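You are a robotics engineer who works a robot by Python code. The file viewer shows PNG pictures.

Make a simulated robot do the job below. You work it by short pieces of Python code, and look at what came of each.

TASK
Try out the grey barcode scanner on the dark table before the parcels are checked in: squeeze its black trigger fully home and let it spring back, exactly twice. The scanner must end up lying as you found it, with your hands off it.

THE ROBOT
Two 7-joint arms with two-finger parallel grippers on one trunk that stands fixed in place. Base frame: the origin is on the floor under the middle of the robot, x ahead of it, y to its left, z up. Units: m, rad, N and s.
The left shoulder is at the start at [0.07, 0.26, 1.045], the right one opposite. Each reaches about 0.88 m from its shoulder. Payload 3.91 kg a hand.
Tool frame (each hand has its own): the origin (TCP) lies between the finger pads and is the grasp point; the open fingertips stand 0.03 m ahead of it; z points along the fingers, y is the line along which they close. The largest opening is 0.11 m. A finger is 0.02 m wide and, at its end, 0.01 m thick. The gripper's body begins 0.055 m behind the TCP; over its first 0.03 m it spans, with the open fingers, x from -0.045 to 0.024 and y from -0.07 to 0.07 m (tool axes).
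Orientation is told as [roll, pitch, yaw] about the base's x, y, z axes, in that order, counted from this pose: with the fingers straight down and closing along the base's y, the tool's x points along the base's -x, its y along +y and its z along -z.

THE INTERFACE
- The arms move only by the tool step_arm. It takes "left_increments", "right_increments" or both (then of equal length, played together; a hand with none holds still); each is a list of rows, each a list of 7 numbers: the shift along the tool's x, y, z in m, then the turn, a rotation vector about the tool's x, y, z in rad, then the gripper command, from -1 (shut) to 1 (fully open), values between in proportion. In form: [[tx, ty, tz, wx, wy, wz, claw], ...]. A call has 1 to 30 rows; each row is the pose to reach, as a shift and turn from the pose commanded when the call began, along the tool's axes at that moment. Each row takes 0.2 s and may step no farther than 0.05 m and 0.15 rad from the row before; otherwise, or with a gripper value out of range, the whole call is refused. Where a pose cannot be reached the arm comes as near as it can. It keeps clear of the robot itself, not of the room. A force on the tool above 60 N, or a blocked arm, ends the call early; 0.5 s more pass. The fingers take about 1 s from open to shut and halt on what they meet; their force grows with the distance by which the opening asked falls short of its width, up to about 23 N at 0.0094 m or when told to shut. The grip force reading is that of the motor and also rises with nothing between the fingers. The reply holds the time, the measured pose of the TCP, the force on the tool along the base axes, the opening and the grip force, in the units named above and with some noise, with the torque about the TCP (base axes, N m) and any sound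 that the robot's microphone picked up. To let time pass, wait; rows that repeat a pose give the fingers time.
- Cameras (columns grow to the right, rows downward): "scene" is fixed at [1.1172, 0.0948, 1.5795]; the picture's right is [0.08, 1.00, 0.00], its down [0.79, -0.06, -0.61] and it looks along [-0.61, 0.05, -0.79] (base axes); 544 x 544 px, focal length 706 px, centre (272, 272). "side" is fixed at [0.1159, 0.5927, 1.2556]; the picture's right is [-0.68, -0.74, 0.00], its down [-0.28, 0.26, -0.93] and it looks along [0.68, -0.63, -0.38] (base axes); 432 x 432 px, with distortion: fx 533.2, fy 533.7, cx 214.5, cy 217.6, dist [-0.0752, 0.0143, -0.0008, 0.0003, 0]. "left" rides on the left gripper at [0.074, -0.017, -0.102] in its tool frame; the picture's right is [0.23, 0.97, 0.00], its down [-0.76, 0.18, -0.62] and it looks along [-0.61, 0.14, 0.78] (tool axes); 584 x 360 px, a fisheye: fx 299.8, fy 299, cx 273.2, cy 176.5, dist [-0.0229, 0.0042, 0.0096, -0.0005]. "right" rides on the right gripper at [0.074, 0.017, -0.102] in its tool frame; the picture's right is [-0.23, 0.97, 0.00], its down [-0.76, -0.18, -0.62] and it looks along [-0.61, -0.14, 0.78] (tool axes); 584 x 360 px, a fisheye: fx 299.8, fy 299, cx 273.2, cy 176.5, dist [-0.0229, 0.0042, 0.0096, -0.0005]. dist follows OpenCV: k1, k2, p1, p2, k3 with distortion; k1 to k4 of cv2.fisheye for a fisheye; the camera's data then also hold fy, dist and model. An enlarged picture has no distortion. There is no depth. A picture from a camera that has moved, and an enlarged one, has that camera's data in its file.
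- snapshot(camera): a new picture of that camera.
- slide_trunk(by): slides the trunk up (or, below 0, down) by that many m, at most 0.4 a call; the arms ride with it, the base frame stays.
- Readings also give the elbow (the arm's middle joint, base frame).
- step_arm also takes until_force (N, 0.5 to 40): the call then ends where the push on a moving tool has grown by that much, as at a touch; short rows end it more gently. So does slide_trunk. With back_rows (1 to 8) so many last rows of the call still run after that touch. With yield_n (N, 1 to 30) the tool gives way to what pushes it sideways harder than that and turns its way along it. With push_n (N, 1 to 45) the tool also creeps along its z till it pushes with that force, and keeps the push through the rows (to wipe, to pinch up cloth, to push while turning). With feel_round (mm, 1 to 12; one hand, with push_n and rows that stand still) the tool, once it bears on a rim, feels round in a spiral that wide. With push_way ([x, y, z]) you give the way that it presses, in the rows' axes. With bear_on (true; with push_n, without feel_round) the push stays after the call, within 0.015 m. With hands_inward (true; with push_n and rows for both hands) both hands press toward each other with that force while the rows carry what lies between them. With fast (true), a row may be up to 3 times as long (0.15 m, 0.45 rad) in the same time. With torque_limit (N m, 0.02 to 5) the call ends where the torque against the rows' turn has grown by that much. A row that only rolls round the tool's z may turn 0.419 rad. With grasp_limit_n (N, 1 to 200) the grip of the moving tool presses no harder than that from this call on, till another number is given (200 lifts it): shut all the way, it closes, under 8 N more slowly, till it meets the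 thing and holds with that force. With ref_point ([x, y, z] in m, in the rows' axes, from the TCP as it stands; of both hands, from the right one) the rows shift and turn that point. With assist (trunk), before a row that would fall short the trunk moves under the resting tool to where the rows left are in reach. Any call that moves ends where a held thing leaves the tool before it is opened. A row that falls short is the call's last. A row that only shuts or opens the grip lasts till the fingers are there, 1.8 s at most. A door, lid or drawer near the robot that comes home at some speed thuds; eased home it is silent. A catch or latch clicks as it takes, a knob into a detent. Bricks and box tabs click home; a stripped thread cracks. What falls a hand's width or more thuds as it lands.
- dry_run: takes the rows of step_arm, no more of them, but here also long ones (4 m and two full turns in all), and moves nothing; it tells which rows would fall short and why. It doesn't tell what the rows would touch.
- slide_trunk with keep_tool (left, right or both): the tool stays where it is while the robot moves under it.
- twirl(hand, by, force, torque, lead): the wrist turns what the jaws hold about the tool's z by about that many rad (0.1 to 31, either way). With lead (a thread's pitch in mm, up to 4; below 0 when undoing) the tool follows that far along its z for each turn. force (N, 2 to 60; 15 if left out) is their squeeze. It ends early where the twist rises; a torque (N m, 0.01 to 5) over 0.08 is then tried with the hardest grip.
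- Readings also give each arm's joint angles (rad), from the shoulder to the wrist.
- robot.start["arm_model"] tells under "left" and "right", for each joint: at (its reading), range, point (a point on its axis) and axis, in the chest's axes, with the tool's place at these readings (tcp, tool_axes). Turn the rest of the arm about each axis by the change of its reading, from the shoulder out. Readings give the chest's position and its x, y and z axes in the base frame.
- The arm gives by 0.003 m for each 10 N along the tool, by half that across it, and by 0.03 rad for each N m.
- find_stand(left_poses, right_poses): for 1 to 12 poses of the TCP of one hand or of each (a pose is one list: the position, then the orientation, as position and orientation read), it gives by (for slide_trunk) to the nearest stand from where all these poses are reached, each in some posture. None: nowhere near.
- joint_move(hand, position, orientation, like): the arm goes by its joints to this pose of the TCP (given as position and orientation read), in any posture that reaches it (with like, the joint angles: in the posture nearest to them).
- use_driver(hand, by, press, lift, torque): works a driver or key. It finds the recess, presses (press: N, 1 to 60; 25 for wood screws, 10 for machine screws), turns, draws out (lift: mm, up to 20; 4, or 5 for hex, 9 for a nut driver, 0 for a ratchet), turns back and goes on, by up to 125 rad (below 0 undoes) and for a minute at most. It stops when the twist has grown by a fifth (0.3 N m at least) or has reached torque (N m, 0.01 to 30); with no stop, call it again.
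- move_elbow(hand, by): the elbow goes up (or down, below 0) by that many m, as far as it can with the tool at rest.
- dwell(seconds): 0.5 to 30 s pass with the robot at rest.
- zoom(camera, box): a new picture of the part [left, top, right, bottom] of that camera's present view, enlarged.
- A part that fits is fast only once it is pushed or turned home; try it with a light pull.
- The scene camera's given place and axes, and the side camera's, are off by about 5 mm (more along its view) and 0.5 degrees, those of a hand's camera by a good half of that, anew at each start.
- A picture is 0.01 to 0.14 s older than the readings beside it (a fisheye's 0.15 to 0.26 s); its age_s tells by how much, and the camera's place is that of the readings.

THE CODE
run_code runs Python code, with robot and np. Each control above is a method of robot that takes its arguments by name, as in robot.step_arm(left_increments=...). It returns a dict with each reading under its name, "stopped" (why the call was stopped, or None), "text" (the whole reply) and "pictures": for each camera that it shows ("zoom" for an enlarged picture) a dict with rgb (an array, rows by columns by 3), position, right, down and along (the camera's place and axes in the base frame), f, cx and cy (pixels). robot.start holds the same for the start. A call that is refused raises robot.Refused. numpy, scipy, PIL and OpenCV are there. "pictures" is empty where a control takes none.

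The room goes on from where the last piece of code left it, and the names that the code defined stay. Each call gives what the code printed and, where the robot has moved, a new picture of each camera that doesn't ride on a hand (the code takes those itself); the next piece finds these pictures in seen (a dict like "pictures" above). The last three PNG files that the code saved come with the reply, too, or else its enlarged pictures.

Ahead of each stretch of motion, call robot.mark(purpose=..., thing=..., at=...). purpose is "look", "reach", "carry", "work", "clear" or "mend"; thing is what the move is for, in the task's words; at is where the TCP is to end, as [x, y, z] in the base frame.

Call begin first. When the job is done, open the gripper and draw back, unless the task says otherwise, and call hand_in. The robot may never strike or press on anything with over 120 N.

Request:
begin()

```text
The code runs in /workdir/runs/start0.
time: 0.0
left_position: [0.5113, 0.3725, 1.1192]
left_orientation: [-0.001, -0.002, 0.0]
left_ft_force: [-0.3, 0.4, 0.4]
left_ft_torque: [0.02, 0.0, -0.01]
left_width: 0.1098
left_gripper_force: 0.2
left_joint angles: [2.646, 0.422, -2.56, 1.4, -1.459, 0.967, 2.101]
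left_elbow: [0.2616, 0.3986, 1.3414]
right_position: [0.5891, -0.1155, 0.9531]
right_orientation: [0.001, 0.001, 0.0]
right_ft_force: [0.3, 0.3, -0.9]
right_ft_torque: [0.0, 0.0, 0.0]
right_width: 0.1099
right_gripper_force: 0.0
right_joint angles: [2.065, 0.131, -1.923, 1.267, -1.459, 0.55, 2.649]
right_elbow: [0.4074, -0.2801, 1.2152]
trunk travel left (down, up): [-0.555, 0.385]
chest position: [-0.0011, 0.0006, 1.0438]
chest axes: [[1.0, -0.0002, -0.0002], [0.0002, 1.0, -0.0001], [0.0002, 0.0001, 1.0]]
at 0 s; pictures: scene, side
```

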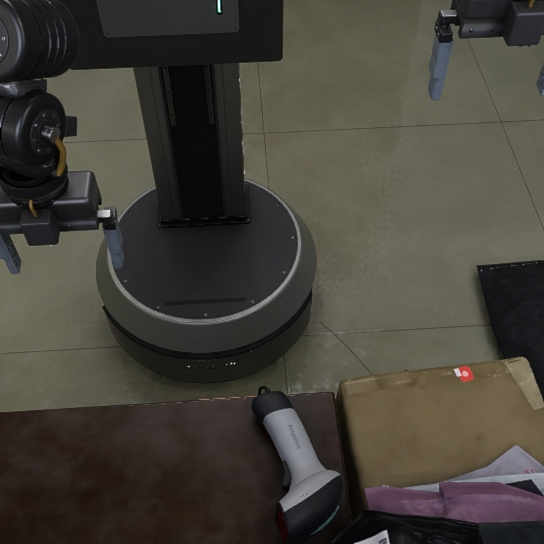

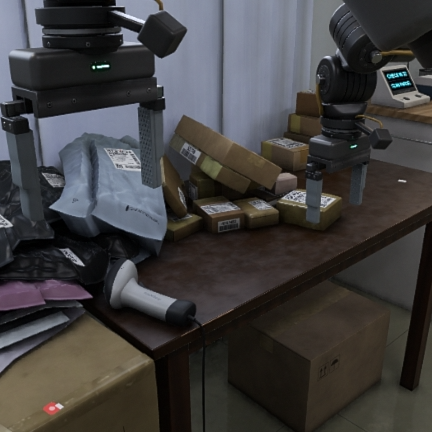

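```python
import numpy as np, cv2
from PIL import Image
print(robot.start.keys())
print(robot.start['arm_model'])
def save(p,name): Image.fromarray(p['rgb']).save(name)
z1=robot.zoom(camera='scene',box=[220,374,390,544]); Z1=z1['pictures']['zoom']; save(Z1,'z1.png')
z2=robot.zoom(camera='side',box=[85,230,215,360]); Z2=z2['pictures']['zoom']; save(Z2,'z2.png')
for Z in (Z1,Z2): print({k:(v if k!='rgb' else v.shape) for k,v in Z.items()})
r=robot.snapshot(camera='right'); save(r['pictures']['right'],'r.png')
print({k:(v if k!='rgb' else v.shape) for k,v in r['pictures']['right'].items()})
```

```text
dict_keys(['stopped', 'text', 'time', 'left_position', 'left_orientation', 'left_ft_force', 'left_ft_torque', 'left_width', 'left_gripper_force', 'left_joint angles', 'left_elbow', 'right_position', 'right_orientation', 'right_ft_force', 'right_ft_torque', 'right_width', 'right_gripper_force', 'right_joint angles', 'right_elbow', 'trunk travel left (down, up)', 'chest position', 'chest axes', 'pictures', 'arm_model'])
{'left': {'at': [2.64522, 0.42307, -2.56005, 1.40028, -1.45997, 0.96779, 2.10068], 'range': [[-1.15192, 2.96706], [-0.40143, 2.56563], [-2.56563, 2.56563], [0.03491, 2.51327], [-1.46608, 1.46608], [-2.00713, 2.00713], [-3.00197, 3.00197]], 'point': [[0.0698, 0.1877, 0.0001], [0.0698, 0.26, 0.0001], [0.1191, 0.3066, 0.0911], [0.2602, 0.3998, 0.2974], [0.4787, 0.3166, 0.3089], [0.5111, 0.3717, 0.265], [0.5112, 0.3717, 0.21]], 'axis': [[0.0, -1.0, -0.0001], [-0.8794, 0.0, 0.476], [-0.4341, -0.4105, -0.8019], [0.3198, 0.762, -0.5631], [-0.2849, -0.4895, -0.8241], [-0.8627, 0.5057, -0.0022], [-0.0024, 0.0002, 1.0]], 'slides': [False, False, False, False, False, False, False], 'tcp': [0.5116, 0.3716, 0.075], 'tool_axes': [[-1.0, 0.0002, -0.0024], [0.0002, 1.0, -0.0002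], [0.0024, -0.0002, -1.0]]}, 'right': {'at': [2.06507, 0.1316, -1.92388, 1.26728, -1.45997, 0.5496, 2.64924], 'range': [[-1.15192, 2.96706], [-0.40143, 2.56563], [-2.56563, 2.56563], [0.03491, 2.51327], [-1.46608, 1.46608], [-2.00713, 2.00713], [-3.00197, 3.00197]], 'point': [[0.0698, -0.1879, 0.0001], [0.0698, -0.2603, 0.0001], [0.1689, -0.2752, 0.0535], [0.4085, -0.2811, 0.1704], [0.5526, -0.0967, 0.1648], [0.5883, -0.1158, 0.0987], [0.5883, -0.1158, 0.0437]], 'axis': [[0.0, -1.0, -0.0001], [0.4745, 0.0001, -0.8803], [0.8726, -0.1313, 0.4704], [-0.4053, 0.3428, 0.8475], [0.7513, -0.4033, 0.5224], [0.4728, 0.8811, 0.0003], [0.0002, 0.0002, -1.0]], 'slides': [False, False, False, False, False, False, False], 'tcp': [0.5884, -0.1158, -0.0913], 'tool_axes': [[-1.0, 0.0002, -0.0002], [0.0002, 1.0, 0.0002], [0.0002, 0.0002, -1.0]]}}
{'position': array([1.1172, 0.0948, 1.5795]), 'right': array([0.076 , 0.9971, 0.    ]), 'down': array([ 0.7924, -0.0604, -0.607 ]), 'along': array([-0.6052,  0.0461, -0.7947]), 'f': 2260.1, 'cx': 166.4, 'cy': -326.4, 'age_s': 0.037, 'rgb': (544, 544, 3)}
{'position': array([0.1159, 0.5927, 1.2556]), 'right': array([-0.677, -0.736,  0.   ]), 'down': array([-0.2778,  0.2555, -0.9261]), 'along': array([ 0.6816, -0.6269, -0.3774]), 'f': 1753.7, 'cx': 430.2, 'cy': -40.9, 'age_s': 0.048, 'rgb': (432, 432, 3)}
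{'position': array([ 0.5152, -0.0983,  1.0557]), 'right': array([ 2.276e-01,  9.738e-01, -3.000e-04]), 'down': array([ 0.7618, -0.1779,  0.6229]), 'along': array([ 0.6066, -0.142 , -0.7823]), 'f': 299.8, 'cx': 273.2, 'cy': 176.5, 'fy': 299.0, 'dist': array([-0.0229,  0.0042,  0.0096, -0.0005]), 'model': 'fisheye', 'age_s': 0.186, 'rgb': (360, 584, 3)}
at 0 s; pictures: z1.png, z2.png, r.png
```

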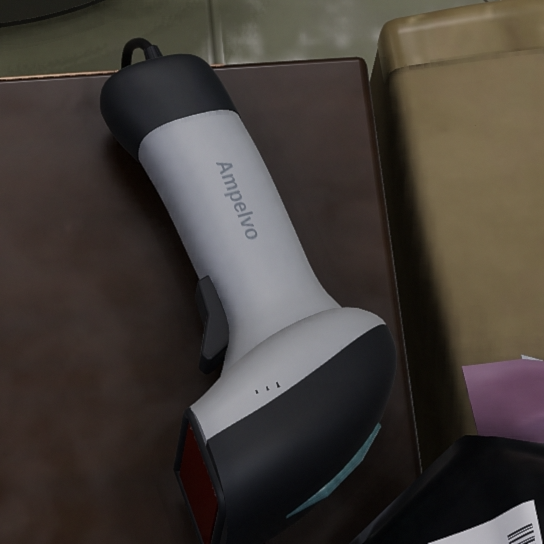

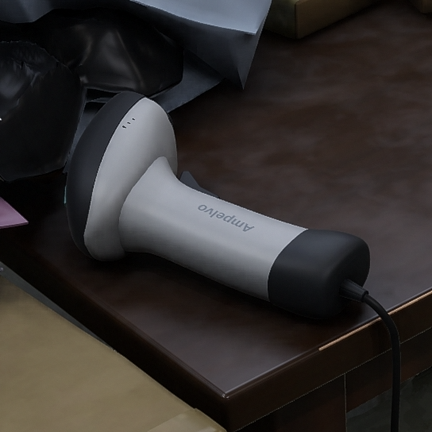

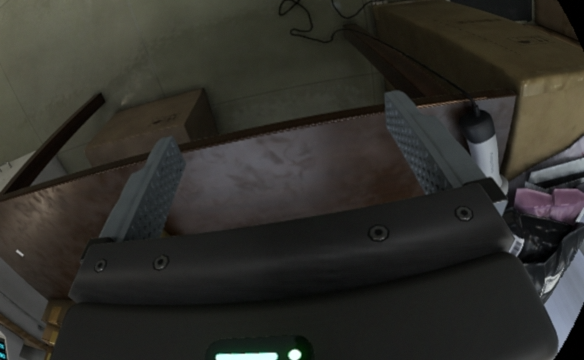

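```python
z3=robot.zoom(camera='scene',box=[255,430,345,520]); Z3=z3['pictures']['zoom']; save(Z3,'z3.png')
z4=robot.zoom(camera='side',box=[100,255,172,327]); Z4=z4['pictures']['zoom']; save(Z4,'z4.png')
l=robot.snapshot(camera='left'); save(l['pictures']['left'],'l.png')
for Z in (Z3,Z4,l['pictures']['left']): print({k:(v if k!='rgb' else v.shape) for k,v in Z.items()})
```

```text
{'position': array([1.1172, 0.0948, 1.5795]), 'right': array([0.076 , 0.9971, 0.    ]), 'down': array([ 0.7924, -0.0604, -0.607 ]), 'along': array([-0.6052,  0.0461, -0.7947]), 'f': 4269.1, 'cx': 102.8, 'cy': -955.0, 'age_s': 0.037, 'rgb': (544, 544, 3)}
{'position': array([0.1159, 0.5927, 1.2556]), 'right': array([-0.677, -0.736,  0.   ]), 'down': array([-0.2778,  0.2555, -0.9261]), 'along': array([ 0.6816, -0.6269, -0.3774]), 'f': 3166.2, 'cx': 684.5, 'cy': -222.0, 'age_s': 0.048, 'rgb': (432, 432, 3)}
{'position': array([0.4383, 0.3548, 1.2212]), 'right': array([-0.2259,  0.9741, -0.0019]), 'down': array([0.7607, 0.1776, 0.6243]), 'along': array([ 0.6086,  0.1396, -0.7811]), 'f': 299.8, 'cx': 273.2, 'cy': 176.5, 'fy': 299.0, 'dist': array([-0.0229,  0.0042,  0.0096, -0.0005]), 'model': 'fisheye', 'age_s': 0.179, 'rgb': (360, 584, 3)}
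at 0 s; pictures: z3.png, z4.png, l.png
```

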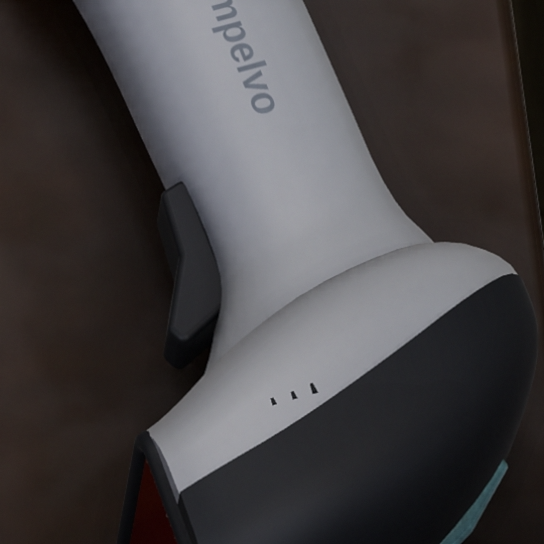

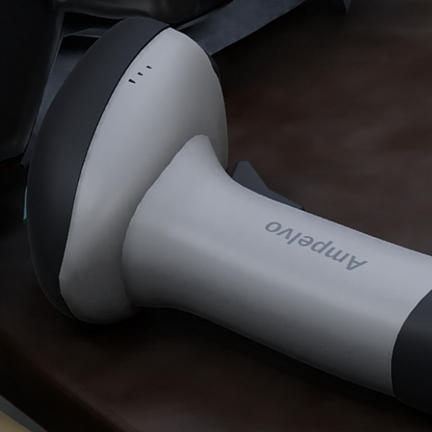

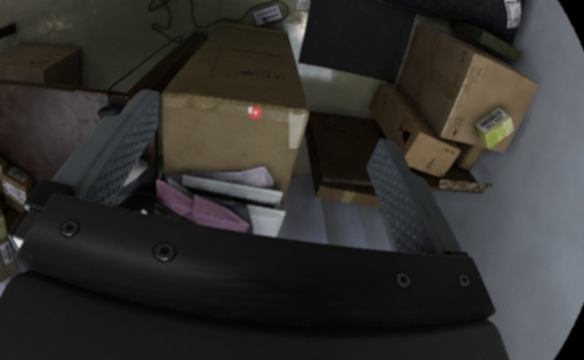

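```python
def ray(P,u,v):
    if P.get('model')=='fisheye':
        K=np.array([[P['f'],0,P['cx']],[0,P['fy'],P['cy']],[0,0,1.]])
        x,y=cv2.fisheye.undistortPoints(np.array([[[u,v]]],float),K,np.array(P['dist'],float))[0,0]
    elif 'dist' in P:
        K=np.array([[P['f'],0,P['cx']],[0,P['fy'],P['cy']],[0,0,1.]])
        x,y=cv2.undistortPoints(np.array([[[u,v]]],float),K,np.array(P['dist'],float))[0,0]
    else:
        x,y=(u-P['cx'])/P['f'],(v-P['cy'])/P['f']
    d=x*np.array(P['right'])+y*np.array(P['down'])+np.array(P['along'])
    return np.array(P['position']),d/np.linalg.norm(d)
def tri(*obs):
    A=np.zeros((3,3));b=np.zeros(3);R=[]
    for P,u,v in obs:
        o,d=ray(P,u,v);M=np.eye(3)-np.outer(d,d);A+=M;b+=M@o;R.append((o,M))
    X=np.linalg.solve(A,b)
    return X.round(4),[round(float(np.linalg.norm(M@(X-o))),4) for o,M in R]
def onz(P,u,v,z):
    o,d=ray(P,u,v);return (o+d*(z-o[2])/d[2]).round(4)
def proj(P,X):
    X=np.array(X,float)-P['position'];c=np.array([X@P['right'],X@P['down'],X@P['along']])
    if P.get('model')=='fisheye':
        K=np.array([[P['f'],0,P['cx']],[0,P['fy'],P['cy']],[0,0,1.]])
        return cv2.fisheye.projectPoints(c.reshape(1,1,3),np.zeros(3),np.zeros(3),K,np.array(P['dist'],float))[0][0,0]
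    return np.array([P['f']*c[0]/c[2]+P['cx'],P['f']*c[1]/c[2]+P['cy']])
print('vent1',tri((Z3,273,401),(Z4,149,68)))
print('vent2',tri((Z3,294,395),(Z4,140,74)))
print('vent3',tri((Z3,314,388),(Z4,132,81)))
print('o',tri((Z3,263,104),(Z4,273,228)))
print('A',tri((Z1,224,168),(Z2,248,227)))
print('trig tip',tri((Z3,168,328),(Z4,243,161)), tri((Z3,183,341),(Z4,243,161)))
print('trig low',tri((Z3,182,182),(Z4,303,208)))
print('table corner',tri((Z1,364,59),(Z2,226,396)))
print('cord',tri((Z1,153,50),(Z2,364,295)))
```

```text
vent1 (array([0.8454, 0.1432, 0.8187]), [0.0034, 0.0034])
vent2 (array([0.8445, 0.1471, 0.8184]), [0.0034, 0.0034])
vent3 (array([0.8433, 0.1508, 0.8178]), [0.0035, 0.0035])
o (array([0.7782, 0.1484, 0.7946]), [0.0039, 0.0039])
A (array([0.75  , 0.1407, 0.7926]), [0.0042, 0.0042])
trig tip (array([0.8207, 0.1274, 0.7914]), [0.0026, 0.0026]) (array([0.8222, 0.1285, 0.7908]), [0.0044, 0.0044])
trig low (array([0.7899, 0.1307, 0.789 ]), [0.0049, 0.0049])
table corner (array([0.6882, 0.2035, 0.7536]), [0.0052, 0.0052])
cord (array([0.6872, 0.118 , 0.7719]), [0.0048, 0.0048])
at 0 s; pictures: none, as the robot has not moved
```

```python
S=robot.start
from scipy.spatial.transform import Rotation as Rot
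R0=np.diag([-1.,1,-1])
def Rof(o): return Rot.from_euler('xyz',o).as_matrix()@R0
def finger_pts(pos,ori,w):
    R=Rof(ori);out=[]
    for s in(-1,1):
        out.append([np.array(pos)+R@np.array([x,s*(w/2+t),0.03]) for x,t in((-.01,0),(.01,0),(.01,.01),(-.01,.01))])
    return out
FP=finger_pts(S['left_position'],S['left_orientation'],.11)+finger_pts(S['right_position'],S['right_orientation'],.11)
def zoomf(cam,box):
    Z=robot.zoom(camera=cam,box=box)['pictures']['zoom'];im=Z['rgb'].copy()
    im=np.clip((im/255.)**0.6*255,0,255).astype(np.uint8)
    for q in FP:
        pts=np.array([proj(Z,X) for X in q])
        if np.abs(pts).max()<5000: cv2.polylines(im,[np.round(pts*16).astype(np.int32)],True,(255,0,0),1,cv2.LINE_AA,4)
    return Z,cv2.resize(im,(544,544))
A=[zoomf('scene',[70,205,160,295]),zoomf('scene',[395,30,485,120]),zoomf('scene',[0,205,90,295])]
Image.fromarray(np.hstack([a[1] for a in A])).save('a.png')
B=[zoomf('side',[0,180,72,252]),zoomf('side',[115,130,187,202]),zoomf('side',[298,165,370,237])]
Image.fromarray(np.hstack([a[1] for a in B])).save('b.png')
Z5=robot.zoom(camera='side',box=[0,170,200,370])['pictures']['zoom']
Image.fromarray(np.clip((Z5['rgb']/255.)**0.6*255,0,255).astype(np.uint8)).resize((864,864)).save('c.png')
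```

```text
at 0 s; pictures: a.png, b.png, c.png
```

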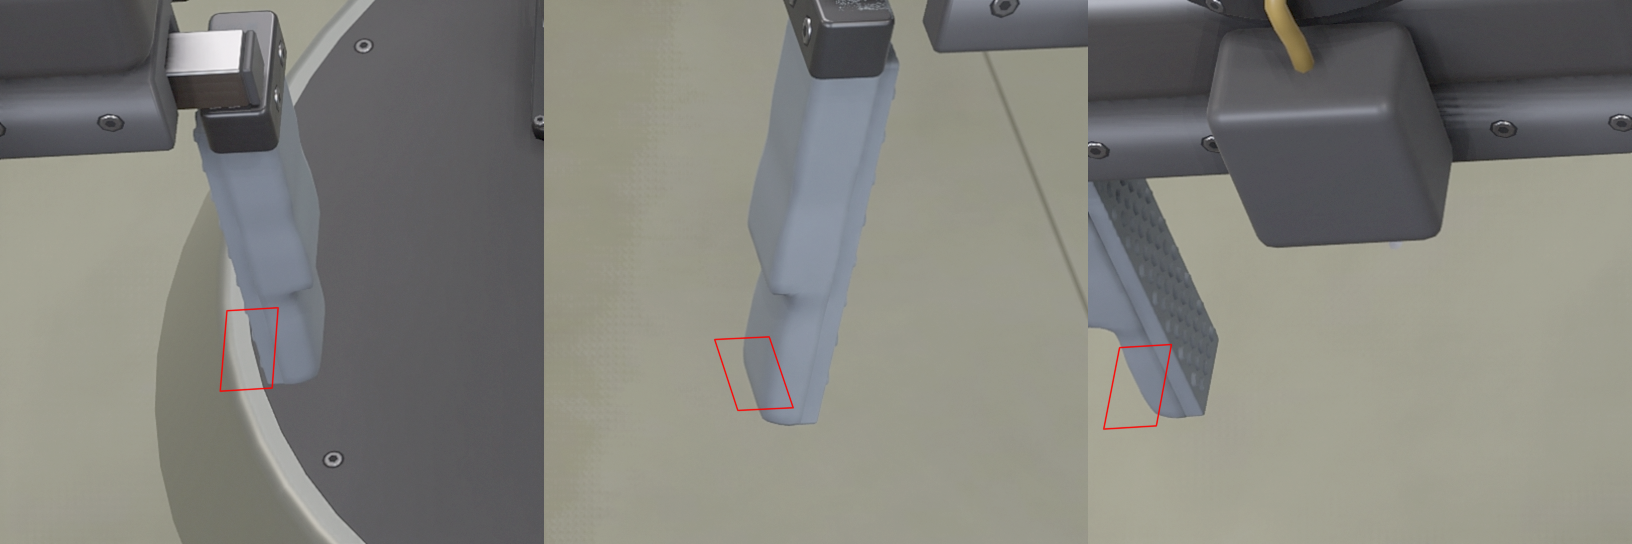

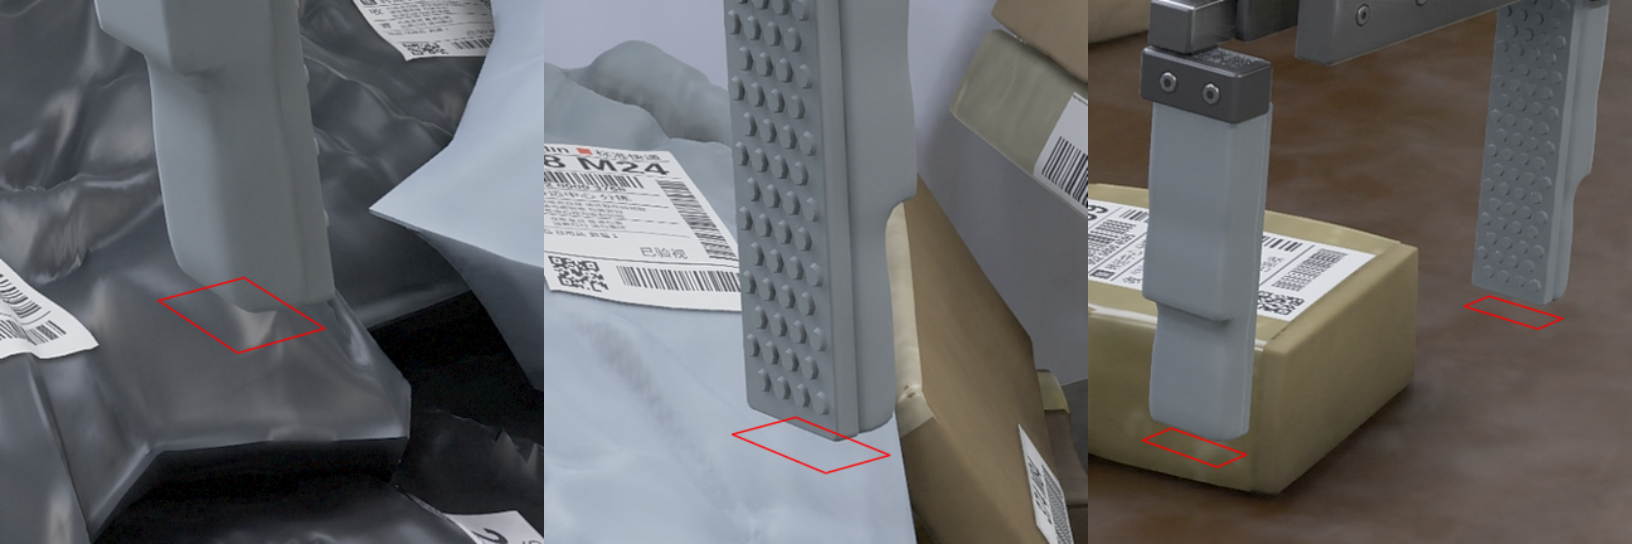

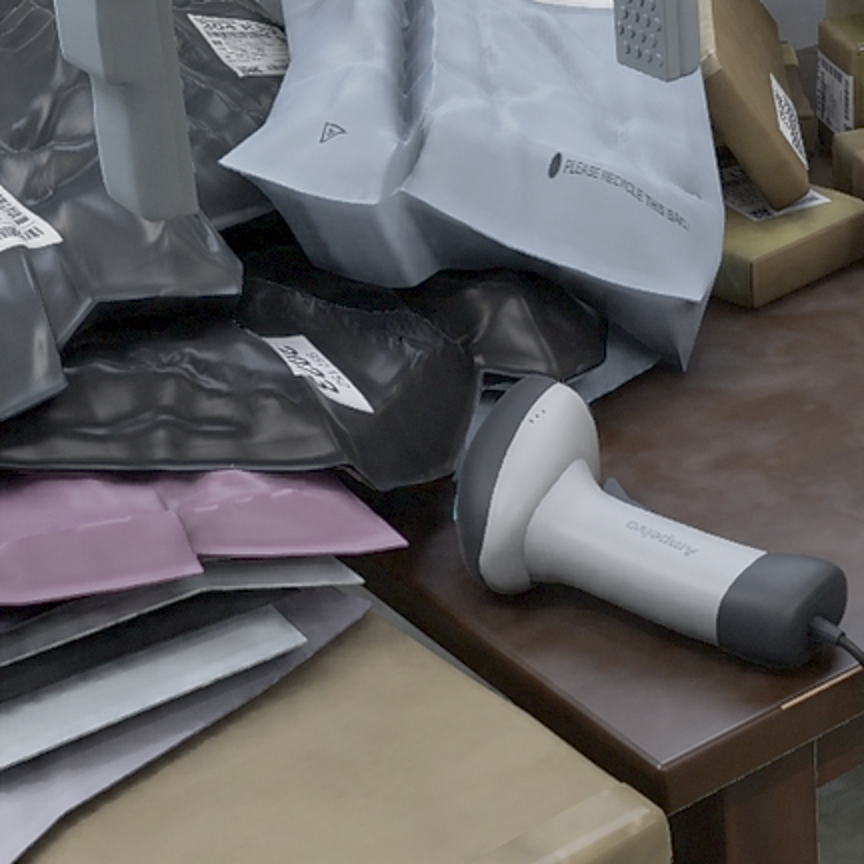

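```python
from scipy.optimize import least_squares
def corr(P,p):
    Q=dict(P);R=Rot.from_rotvec(p[3:6]).as_matrix()
    Q['position']=np.array(P['position'])+p[:3]
    for k in('right','down','along'):Q[k]=R@np.array(P[k])
    return Q
k=432/544
obsS=[(A[0][0],FP[3][0],(268,385)),(A[1][0],FP[0][0],(273,423)),(A[2][0],FP[2][0],(116,414)),(A[2][0],FP[2][1],(130,338))]
obsD=[(B[0][0],FP[1][1],(333*k,299*k)),(B[1][0],FP[0][0],(204*k,405*k)),(B[1][0],FP[0][1],(294*k,441*k)),(B[2][0],FP[3][1],(161*k,432*k)),(B[2][0],FP[2][0],(384*k,287*k)),(B[2][0],FP[2][1],(455*k,306*k))]
for P,X,uv in obsS+obsD: print(proj(P,X).round(),np.round(uv))
pairs=[((Z3,273,401),(Z4,149,68)),((Z3,314,388),(Z4,132,81)),((Z3,263,104),(Z4,273,228)),((Z1,224,168),(Z2,248,227)),((Z1,364,59),(Z2,226,396))]
def res(p):
    r=[]
    for ob,q in((obsS,p[:6]),(obsD,p[6:])):
        for P,X,uv in ob:
            o,d=ray(corr(P,q),*uv);e=(X-o)-d*((X-o)@d);r+=list(e/0.001)
        r+=list(q[:3]/0.004)+list(q[3:]/0.006)
    for a,b in pairs:
        o1,d1=ray(corr(a[0],p[:6]),*a[1:]);o2,d2=ray(corr(b[0],p[6:]),*b[1:]);n=np.cross(d1,d2);r.append((o1-o2)@n/np.linalg.norm(n)/0.0007)
    return np.array(r)
sol=least_squares(res,np.zeros(12),x_scale=0.005);pc=sol.x;print(pc.round(4),sol.fun.round(1))
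cS=lambda P:corr(P,pc[:6]);cD=lambda P:corr(P,pc[6:])
for n,a,b in [('v1',*pairs[0]),('v3',*pairs[1]),('o',*pairs[2]),('A',*pairs[3]),('corner',*pairs[4]),('cord',(Z1,153,50),(Z2,364,295)),('tip',(Z3,168,328),(Z4,243,161)),('tip2',(Z3,183,341),(Z4,243,161)),('low',(Z3,182,182),(Z4,303,208)),('low2',(Z3,162,193),(Z4,303,208))]:
    print(n,tri((cS(a[0]),*a[1:]),(cD(b[0]),*b[1:])))
```

```text
[220. 391.] [268 385]
[249. 407.] [273 423]
[ 68. 425.] [116 414]
[ 83. 344.] [130 338]
[257. 260.] [264. 237.]
[149. 345.] [162. 322.]
[223. 375.] [233. 350.]
[125. 361.] [128. 343.]
[299. 243.] [305. 228.]
[357. 261.] [361. 243.]
[ 0.0049 -0.0003  0.0034 -0.0032  0.0027  0.0088 -0.0016  0.0026 -0.0029
  0.0036 -0.003  -0.0006] [ 0.4 -1.  -0.  -0.1  1.5  0.8  0.7  0.2 -0.6 -0.1  0.4 -0.1  1.2 -0.1
  0.8 -0.5  0.4  1.5 -0.4 -0.9 -0.   0.3  0.5 -0.2 -0.   0.2 -0.4 -0.7
 -0.5  0.1  0.4  0.   0.5 -0.2 -0.1 -0.1 -0.4  0.7 -0.7  0.6 -0.5 -0.1
  0.4  0.1  0.3 -0.1 -1.5]
v1 (array([0.8468, 0.1417, 0.8146]), [0.0001, 0.0001])
v3 (array([0.8445, 0.1493, 0.8138]), [0.0, 0.0])
o (array([0.779 , 0.1466, 0.7904]), [0.0001, 0.0001])
A (array([0.7508, 0.1387, 0.7883]), [0.0, 0.0])
corner (array([0.6881, 0.2018, 0.7494]), [0.0005, 0.0005])
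cord (array([0.6877, 0.1154, 0.7673]), [0.0001, 0.0001])
tip (array([0.822 , 0.1255, 0.7871]), [0.0012, 0.0012])
tip2 (array([0.8235, 0.1267, 0.7864]), [0.0006, 0.0006])
low (array([0.791 , 0.1288, 0.7847]), [0.0009, 0.0009])
low2 (array([0.793 , 0.1259, 0.783 ]), [0.0004, 0.0004])
at 0 s; pictures: none, as the robot has not moved
```

```python
def topview(P,z,x0=0.67,x1=0.91,y0=0.04,y1=0.28,s=3600):
    xs=np.arange(x0,x1,1/s);ys=np.arange(y0,y1,1/s)
    X,Y=np.meshgrid(xs,ys,indexing='ij');D=np.stack([X,Y,np.full_like(X,z)],-1)-P['position']
    c=np.stack([D@P['right'],D@P['down'],D@P['along']],-1)
    if P.get('model')=='fisheye':
        K=np.array([[P['f'],0,P['cx']],[0,P['fy'],P['cy']],[0,0,1.]])
        uv=cv2.fisheye.projectPoints(c.reshape(-1,1,3),np.zeros(3),np.zeros(3),K,np.array(P['dist'],float))[0].reshape(*X.shape,2);u,v=uv[...,0],uv[...,1]
    else: u=P['f']*c[...,0]/c[...,2]+P['cx'];v=P['f']*c[...,1]/c[...,2]+P['cy']
    im=cv2.remap(P['rgb'],u.astype(np.float32),v.astype(np.float32),cv2.INTER_CUBIC)
    im=np.clip((im/255.)**0.6*255,0,255).astype(np.uint8)
    for x in np.arange(np.ceil(x0/.02)*.02,x1,.02):
        r=int((x-x0)*s);cv2.line(im,(0,r),(12,r),(255,255,0),1);cv2.putText(im,'%.2f'%x,(14,r+4),0,.4,(255,255,0))
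    for y in np.arange(np.ceil(y0/.02)*.02,y1,.02):
        r=int((y-y0)*s);cv2.line(im,(r,0),(r,12),(255,255,0),1);cv2.putText(im,'%.2f'%y,(r-14,24),0,.4,(255,255,0))
    return im,(lambda X:(int(round((X[1]-y0)*s)),int(round((X[0]-x0)*s))))
def drawf(im,f,c,yaw,w,col):
    a=np.array([np.cos(yaw),np.sin(yaw)]);b=np.array([-np.sin(yaw),np.cos(yaw)])
    for s in(-1,1):
        pts=[f(np.array(c[:2])+a*x+b*s*(w/2+t)) for x,t in((-.01,0),(.01,0),(.01,.01),(-.01,.01))]
        cv2.polylines(im,[np.array(pts,np.int32)],True,col,1,cv2.LINE_AA)
    cv2.circle(im,f(c),3,col)
im,f=topview(cS(Z1),0.779)
drawf(im,f,[0.802,0.150],np.radians(14),0.075,(255,0,0))
drawf(im,f,[0.802,0.150],np.radians(14),0.05,(0,255,0))
Image.fromarray(im).save('t.png')
```

```text
at 0 s; pictures: t.png
```

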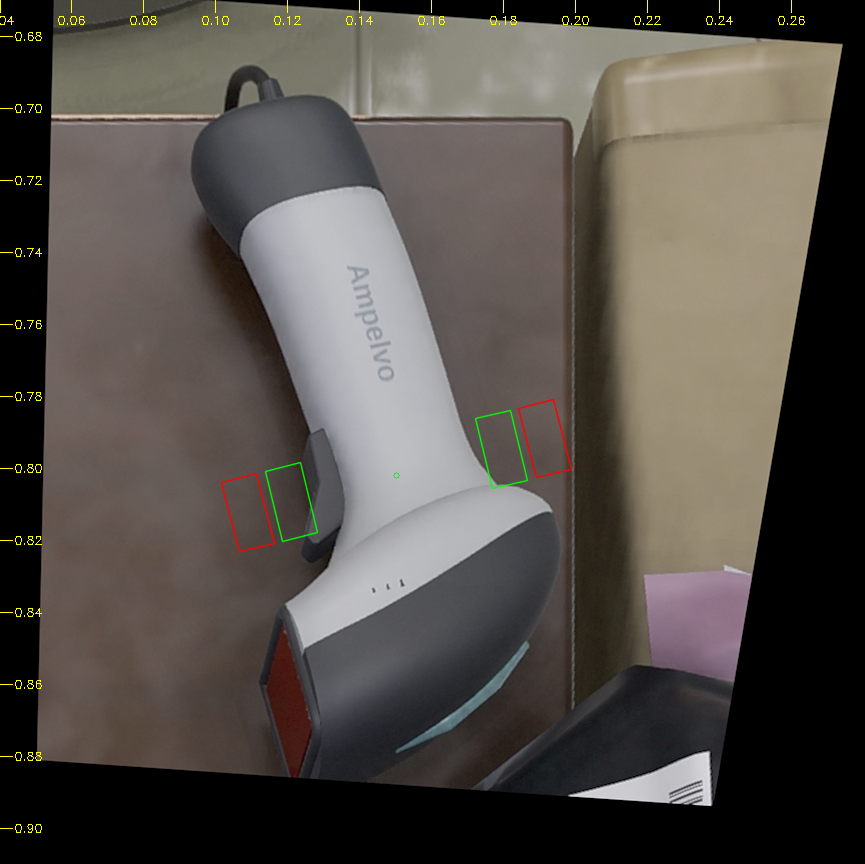

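```python
cmd={'p':np.array(S['left_position'],float),'R':Rof([0,0,0]),'w':0.11}
claw=lambda w: float(np.clip(w/0.055-1,-1,1))
def rows_for(poses):
    out=[]
    for p,R,w in poses:
        out.append([*map(float,cmd['R'].T@(np.array(p)-cmd['p'])),*map(float,Rot.from_matrix(cmd['R'].T@R).as_rotvec()),claw(w)])
    return out
def path(p1,R1,w1,n,via=None):
    p0,Ra,w0=cmd['p'],cmd['R'],cmd['w'];p1=np.array(p1,float);rv=Rot.from_matrix(Ra.T@R1).as_rotvec();out=[]
    c=(p0+p1)/2 if via is None else np.array(via,float)
    for i in range(1,n+1):
        t=i/n;s=t*t*(3-2*t)
        out.append(((1-s)**2*p0+2*s*(1-s)*c+s*s*p1,Ra@Rot.from_rotvec(rv*s).as_matrix(),w0+(w1-w0)*s))
    return out
def go(poses,**kw):
    r=robot.step_arm(left_increments=rows_for(poses),**kw)
    cmd['p'],cmd['R'],cmd['w']=np.array(poses[-1][0]),poses[-1][1],poses[-1][2]
    print(r['text']);return r
yaw=np.radians(26);Rg=Rof([0,0,yaw])
hover=np.array([0.803,0.146,0.865])
P1=path(hover,Rg,0.078,18,via=[0.76,0.18,1.02])
rw=np.array(rows_for(P1));print(np.linalg.norm(np.diff(np.vstack([np.zeros(3),rw[:,:3]]),axis=0),axis=1).round(3))
print(robot.dry_run(left_increments=rows_for(P1+[(np.array([0.803,0.146,0.792]),Rg,0.078)]))['text'])
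```

```text
[0.006 0.016 0.025 0.032 0.037 0.04  0.041 0.04  0.038 0.036 0.033 0.029
 0.026 0.022 0.018 0.013 0.008 0.003]
left hand would fall short: row 7, 8, 9, 10, 11, 12, 13, 14, 15, 16, 17, 18, 19 (row 7: joint 3, 5 at its end (1 is at the shoulder); short by 0.041 m and 0.035 rad; no clear posture reaches the last pose from here; with assist the robot looks for a place from which the rows are in reach)
at 0 s; pictures: scene, side
```

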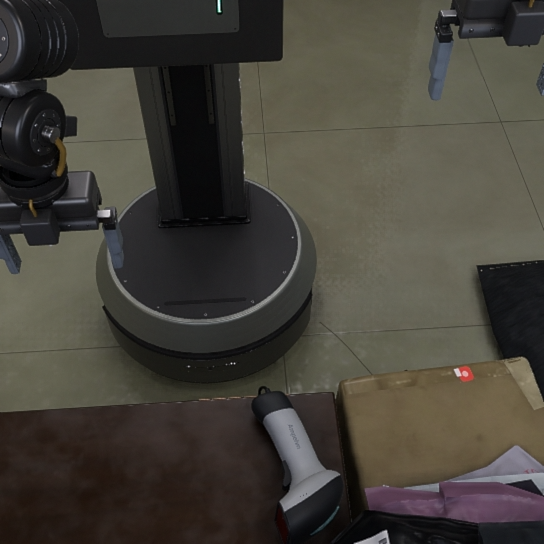

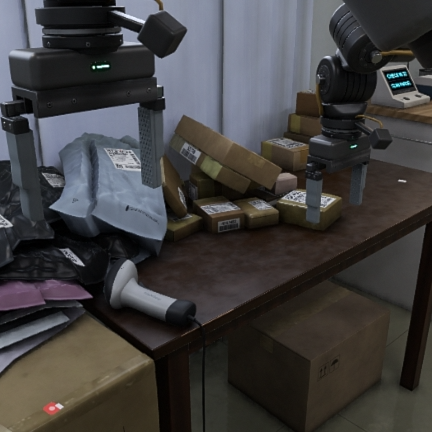

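```python
def Rtilt(yaw,t): return Rot.from_euler('z',yaw).as_matrix()@Rot.from_euler('y',-t).as_matrix()@R0
def ori(R): return Rot.from_matrix(R@R0.T).as_euler('xyz')
G=np.array([0.803,0.146,0.779])
for td in (20,25,30,35,40,45):
    R=Rtilt(yaw,np.radians(td));tcp=G-R[:,2]*0.016;hv=tcp-R[:,2]*0.07
    Pp=path(hv,R,0.078,18,via=[0.66,0.2,0.98])
    print(td,tcp.round(3),hv.round(3),robot.dry_run(left_increments=rows_for(Pp+[(tcp,R,0.078)]))['text'])
    print('   ',robot.find_stand(left_poses=[[*map(float,tcp),*map(float,ori(R))]])['text'])
```

```text
20 [0.798 0.144 0.794] [0.777 0.133 0.86 ] left hand would fall short: row 16, 17, 18, 19 (row 16: joint 3 at its end (1 is at the shoulder); short by 0.016 m and 0.017 rad; another posture of the arm reaches the last pose; with assist the robot looks for a place from which the rows are in reach)
    by: None
25 [0.797 0.143 0.794] [0.77  0.13  0.857] left hand would fall short: row 19 (row 19: joint 3 at its end (1 is at the shoulder); short by 0.059 m and 0.0 rad; another posture of the arm reaches the last pose; with assist the robot looks for a place from which the rows are in reach)
    by: None
30 [0.796 0.142 0.793] [0.764 0.127 0.853] every row is in reach
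    by: None
35 [0.795 0.142 0.792] [0.759 0.124 0.849] every row is in reach
    by: -0.1
40 [0.794 0.141 0.791] [0.753 0.122 0.845] every row is in reach
    by: -0.1
45 [0.793 0.141 0.79 ] [0.748 0.119 0.84 ] every row is in reach
    by: -0.1
at 0 s; pictures: scene, side
```

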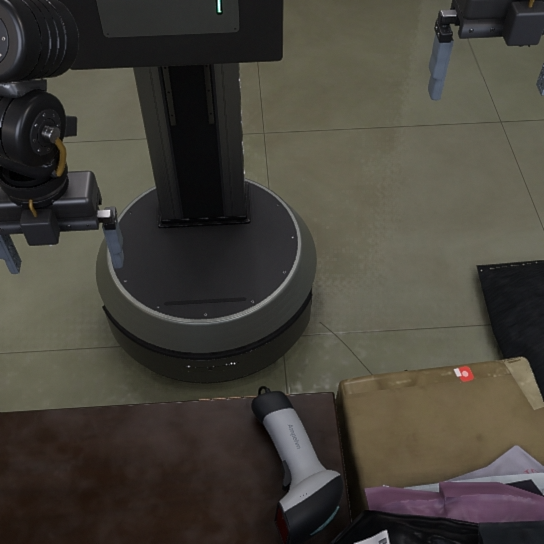

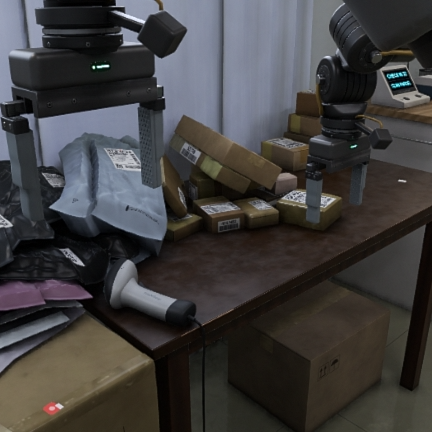

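```python
Rg=Rtilt(yaw,np.radians(32));av=np.array([np.cos(yaw),np.sin(yaw),0]);bv=np.array([-np.sin(yaw),np.cos(yaw),0])
G=0.783*av-0.2208*bv+[0,0,0.779];tcp=G-Rg[:,2]*0.016;hv=tcp-Rg[:,2]*0.06
Pp=path(hv,Rg,0.078,17,via=[0.67,0.15,0.98])
d=robot.dry_run(left_increments=rows_for(Pp+[(tcp,Rg,0.078),(tcp+av*0.008,Rg,0.078)]))['text'];print(G,tcp,hv,d)
if 'every row' in d:
    robot.mark(purpose='reach',thing='grey barcode scanner',at=[float(x) for x in hv])
    r=go(Pp)
    L1=robot.snapshot(camera='left')['pictures']['left'];save(L1,'l.png')
    u,v=proj(L1,G);print(u,v)
    LZ=robot.zoom(camera='left',box=[int(u-80),int(v-90),int(u+80),int(v+70)])['pictures']['zoom']
    Image.fromarray(np.clip((LZ['rgb']/255.)**0.65*255,0,255).astype(np.uint8)).resize((900,900),Image.BICUBIC).save('lz.png');print({k:(v if k!='rgb' else v.shape) for k,v in LZ.items()})
```

```text
[0.80054809 0.14479088 0.779     ] [0.79292747 0.14107406 0.79256877] [0.76435018 0.12713598 0.84345166] every row is in reach
time: 3.8
left_position: [0.7658, 0.1265, 0.8429]
left_orientation: [0.001, -0.559, 0.453]
left_ft_force: [0.4, -0.5, -1.2]
left_ft_torque: [-0.02, 0.01, 0.0]
left_width: 0.0789
left_gripper_force: 0.0
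left_joint angles: [1.738, -0.124, -2.089, 0.63, -1.192, -0.002, 2.836]
left_elbow: [0.4377, 0.1872, 1.0923]
right_position: [0.5892, -0.1157, 0.9527]
right_orientation: [0.001, 0.001, 0.0]
right_ft_force: [0.7, -0.6, 0.9]
right_ft_torque: [0.0, -0.03, 0.01]
right_width: 0.1099
right_gripper_force: 0.1
right_joint angles: [2.061, 0.133, -1.923, 1.269, -1.457, 0.546, 2.651]
right_elbow: [0.4074, -0.2801, 1.2152]
left joints allow a turn about the tool's z of: [6.109, -3.491]
trunk travel left (down, up): [-0.555, 0.385]
chest position: [-0.0009, -0.0003, 1.0459]
chest axes: [[1.0, 0.0, -0.0002], [0.0, 1.0, 0.0002], [0.0002, -0.0002, 1.0]]
273.66838180431625 93.12630870387562
{'position': array([0.6685, 0.0615, 0.8913]), 'right': array([-0.5992,  0.7916, -0.1201]), 'down': array([0.2048, 0.2964, 0.9328]), 'along': array([ 0.774 ,  0.5343, -0.3397]), 'f': 917.3, 'cx': 292.6, 'cy': 625.2, 'age_s': 0.179, 'rgb': (584, 584, 3)}
at 4 s; pictures: scene, side, l.png, lz.png
```

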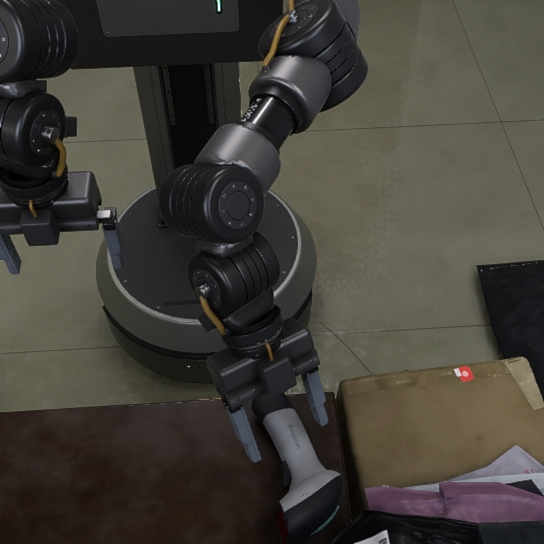

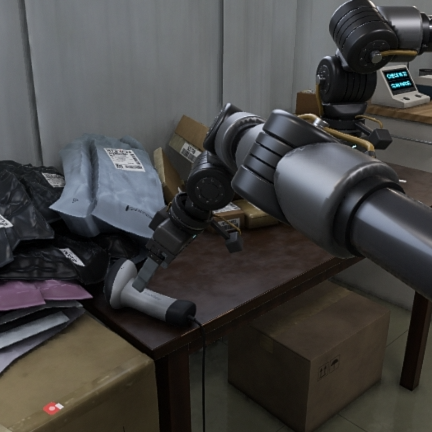

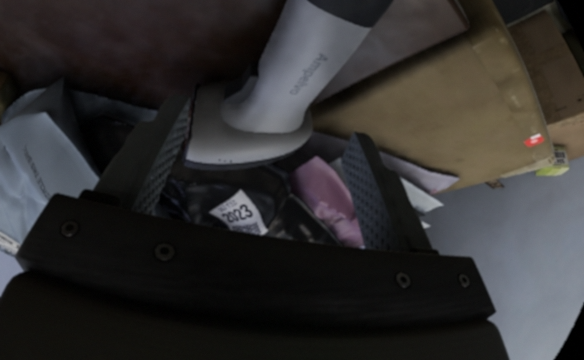

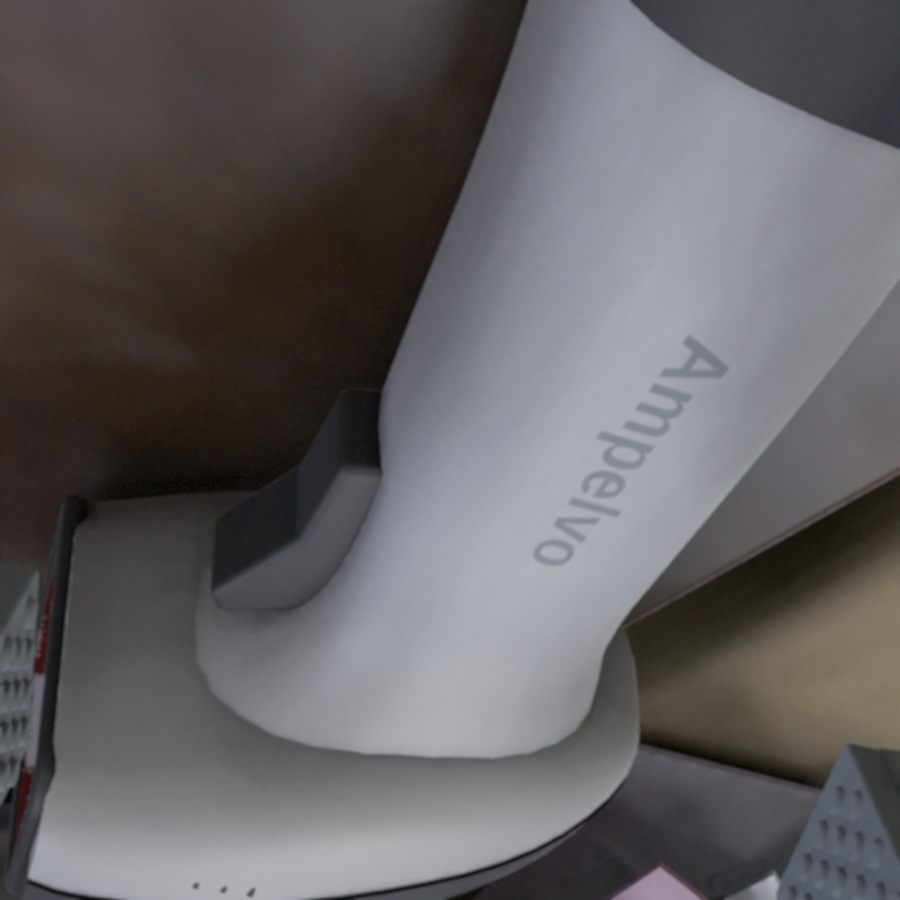

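```python
q=584/900
FP=finger_pts(r['left_position'],r['left_orientation'],r['left_width'])
Zs=robot.zoom(camera='scene',box=[235,395,345,505])['pictures']['zoom']
im=np.clip((Zs['rgb']/255.)**0.6*255,0,255).astype(np.uint8);im=cv2.resize(im,(1088,1088))
for qq in FP: cv2.polylines(im,[np.round(np.array([proj(cS(Zs),X) for X in qq])*2).astype(np.int32)],True,(255,0,0),1,cv2.LINE_AA)
Image.fromarray(im).save('a.png')
Lw=robot.zoom(camera='left',box=[160,0,400,240])['pictures']['zoom']
im=np.clip((Lw['rgb']/255.)**0.6*255,0,255).astype(np.uint8);im=cv2.resize(im,(1168,1168))
for qq in FP: cv2.polylines(im,[np.round(np.array([proj(Lw,X) for X in qq])*2).astype(np.int32)],True,(255,0,0),1,cv2.LINE_AA)
Image.fromarray(im).save('b.png')
def ab(X): return np.round([X@av,X@bv,X[2]],4)
for n,a,b in [('v1',(273,401),(196,886)),('v3',(314,388),(252,892)),('o',(263,104),(552,553)),('tip top',(168,328),(214,594)),('knee top',(181,256),(299,539)),('low top',(162,193),(342,465)),('low in',(182,182),(381,470))]:
    X,e=tri((cS(Z3),*a),(LZ,b[0]*q,b[1]*q));print(n,X,e,ab(X))
```

```text
v1 [0.8475 0.1402 0.8154] [0.0014, 0.0014] [ 0.8232 -0.2455  0.8154]
v3 [0.8453 0.148  0.8142] [0.0014, 0.0014] [ 0.8246 -0.2375  0.8142]
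o [0.779  0.1457 0.7893] [0.001, 0.001] [ 0.764  -0.2105  0.7893]
tip top [0.8215 0.1233 0.7862] [0.0013, 0.0013] [ 0.7924 -0.2493  0.7862]
knee top [0.8064 0.127  0.7834] [0.0014, 0.0014] [ 0.7805 -0.2394  0.7834]
low top [0.7927 0.1243 0.7816] [0.0014, 0.0014] [ 0.767  -0.2358  0.7816]
low in [0.7906 0.1284 0.7812] [0.0014, 0.0014] [ 0.7669 -0.2312  0.7812]
at 4 s; pictures: a.png, b.png
```

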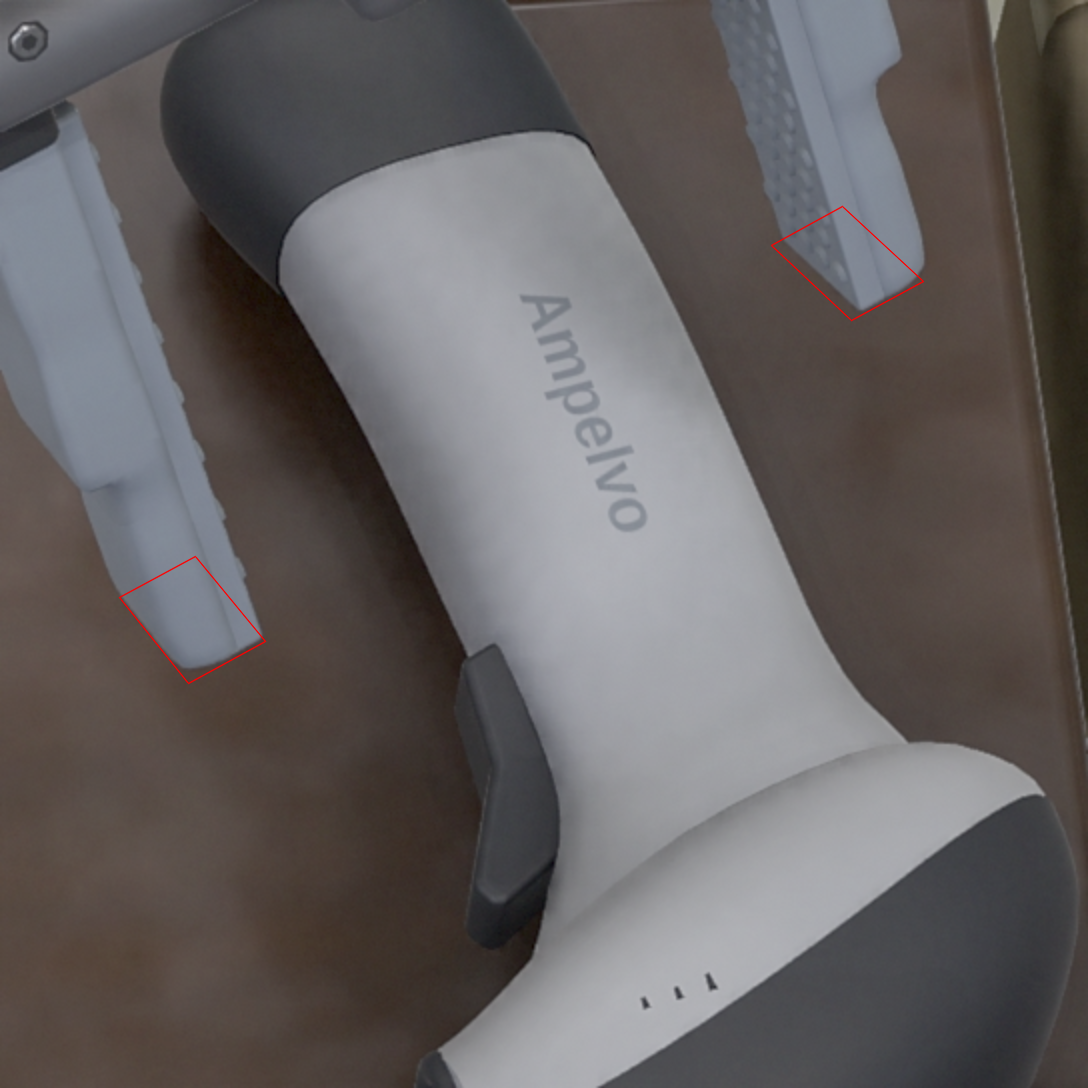

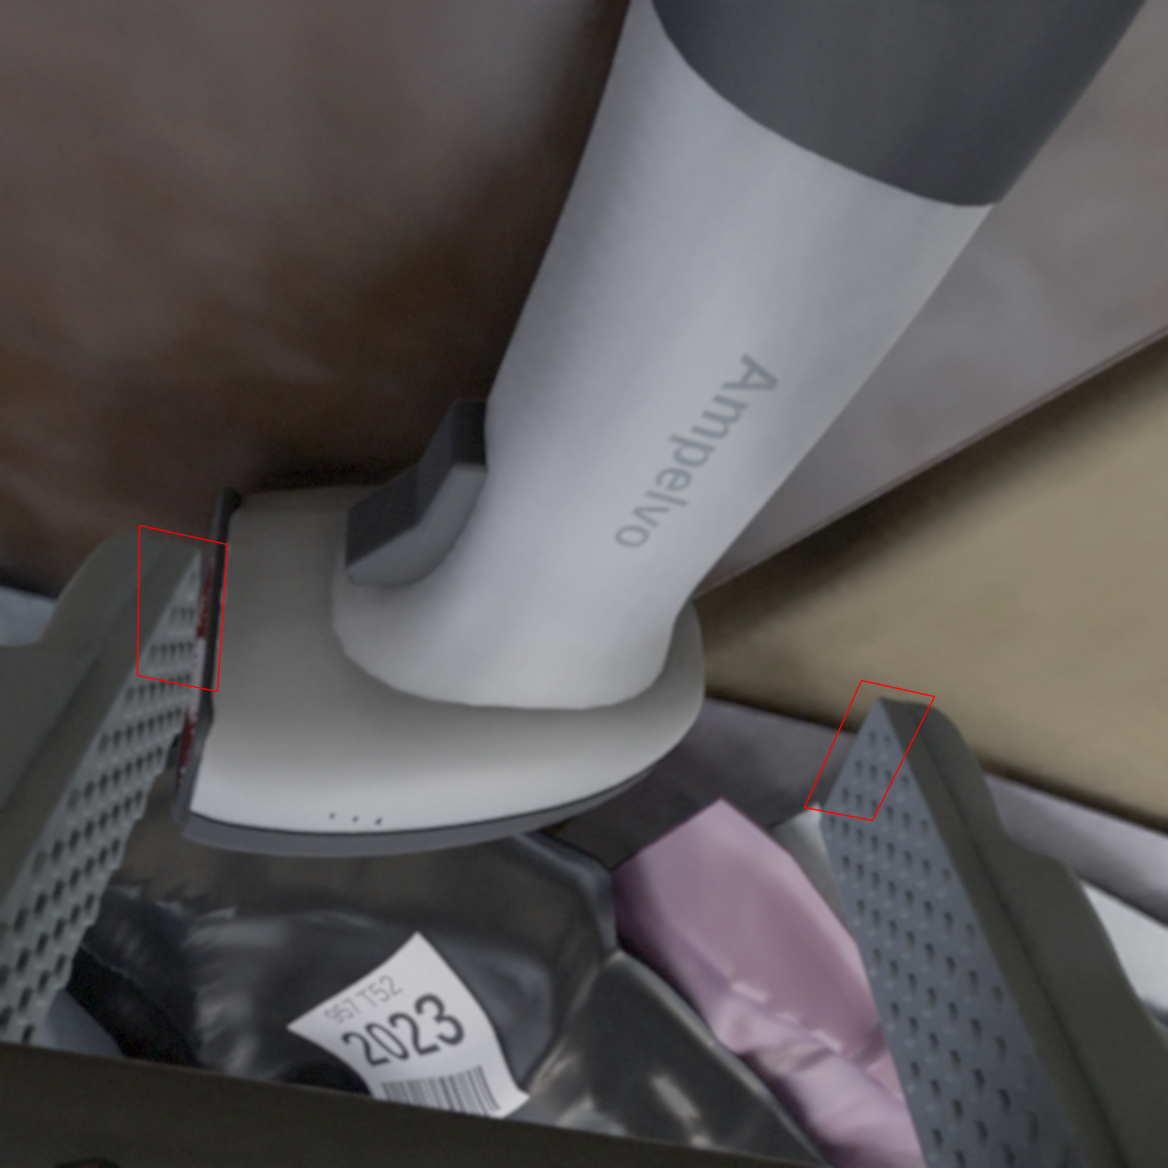

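```python
for uv in [(700,360),(750,480),(800,590),(830,650),(860,695),(905,742)]:
    print('back',uv,ab(onz(cS(Zs),uv[0]/2,uv[1]/2,0.779)))
for uv in [(940,742),(1000,762),(1045,797)]:
    print('head',uv,ab(onz(cS(Zs),uv[0]/2,uv[1]/2,0.785)),ab(onz(cS(Zs),uv[0]/2,uv[1]/2,0.795)))
for uv in [(360,420),(420,550),(465,650)]:
    print('front',uv,ab(onz(cS(Zs),uv[0]/2,uv[1]/2,0.774)))
for uv in [(535,960),(480,1010),(440,1050)]:
    print('chin',uv,ab(onz(cS(Zs),uv[0]/2,uv[1]/2,0.79)),ab(onz(cS(Zs),uv[0]/2,uv[1]/2,0.80)))
X,e=tri((cS(Zs),467/2,932/2),(LZ,216*q,520*q));print('tip bottom',ab(X),e)
X,e=tri((cS(Zs),456/2,708/2),(LZ,343*q,390*q));print('low bottom',ab(X),e)
print(ab(G),ab(np.array(r['left_position'])),ab(hv))
```

```text
back (700, 360) [ 0.7471 -0.1887  0.779 ]
back (750, 480) [ 0.7637 -0.1917  0.779 ]
back (800, 590) [ 0.7786 -0.1938  0.779 ]
back (830, 650) [ 0.787  -0.1948  0.779 ]
back (860, 695) [ 0.7935 -0.1946  0.779 ]
back (905, 742) [ 0.8011 -0.1931  0.779 ]
head (940, 742) [ 0.8051 -0.1912  0.785 ] [ 0.8081 -0.1939  0.795 ]
head (1000, 762) [ 0.8107 -0.1863  0.785 ] [ 0.8136 -0.1891  0.795 ]
head (1045, 797) [ 0.8169 -0.184   0.785 ] [ 0.8198 -0.1868  0.795 ]
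front (360, 420) [ 0.7311 -0.2279  0.774 ]
front (420, 550) [ 0.7494 -0.23    0.774 ]
front (465, 650) [ 0.7633 -0.2317  0.774 ]
chin (535, 960) [ 0.8053 -0.2471  0.79  ] [ 0.8083 -0.2491  0.8   ]
chin (480, 1010) [ 0.8071 -0.2556  0.79  ] [ 0.8102 -0.2575  0.8   ]
chin (440, 1050) [ 0.8089 -0.2619  0.79  ] [ 0.8119 -0.2637  0.8   ]
tip bottom [ 0.7933 -0.2509  0.7743] [0.0016, 0.0016]
low bottom [ 0.7676 -0.2372  0.7704] [0.0015, 0.0015]
[ 0.783  -0.2208  0.779 ] [ 0.7438 -0.222   0.8429] [ 0.7427 -0.2208  0.8435]
at 4 s; pictures: none, as the robot has not moved
```

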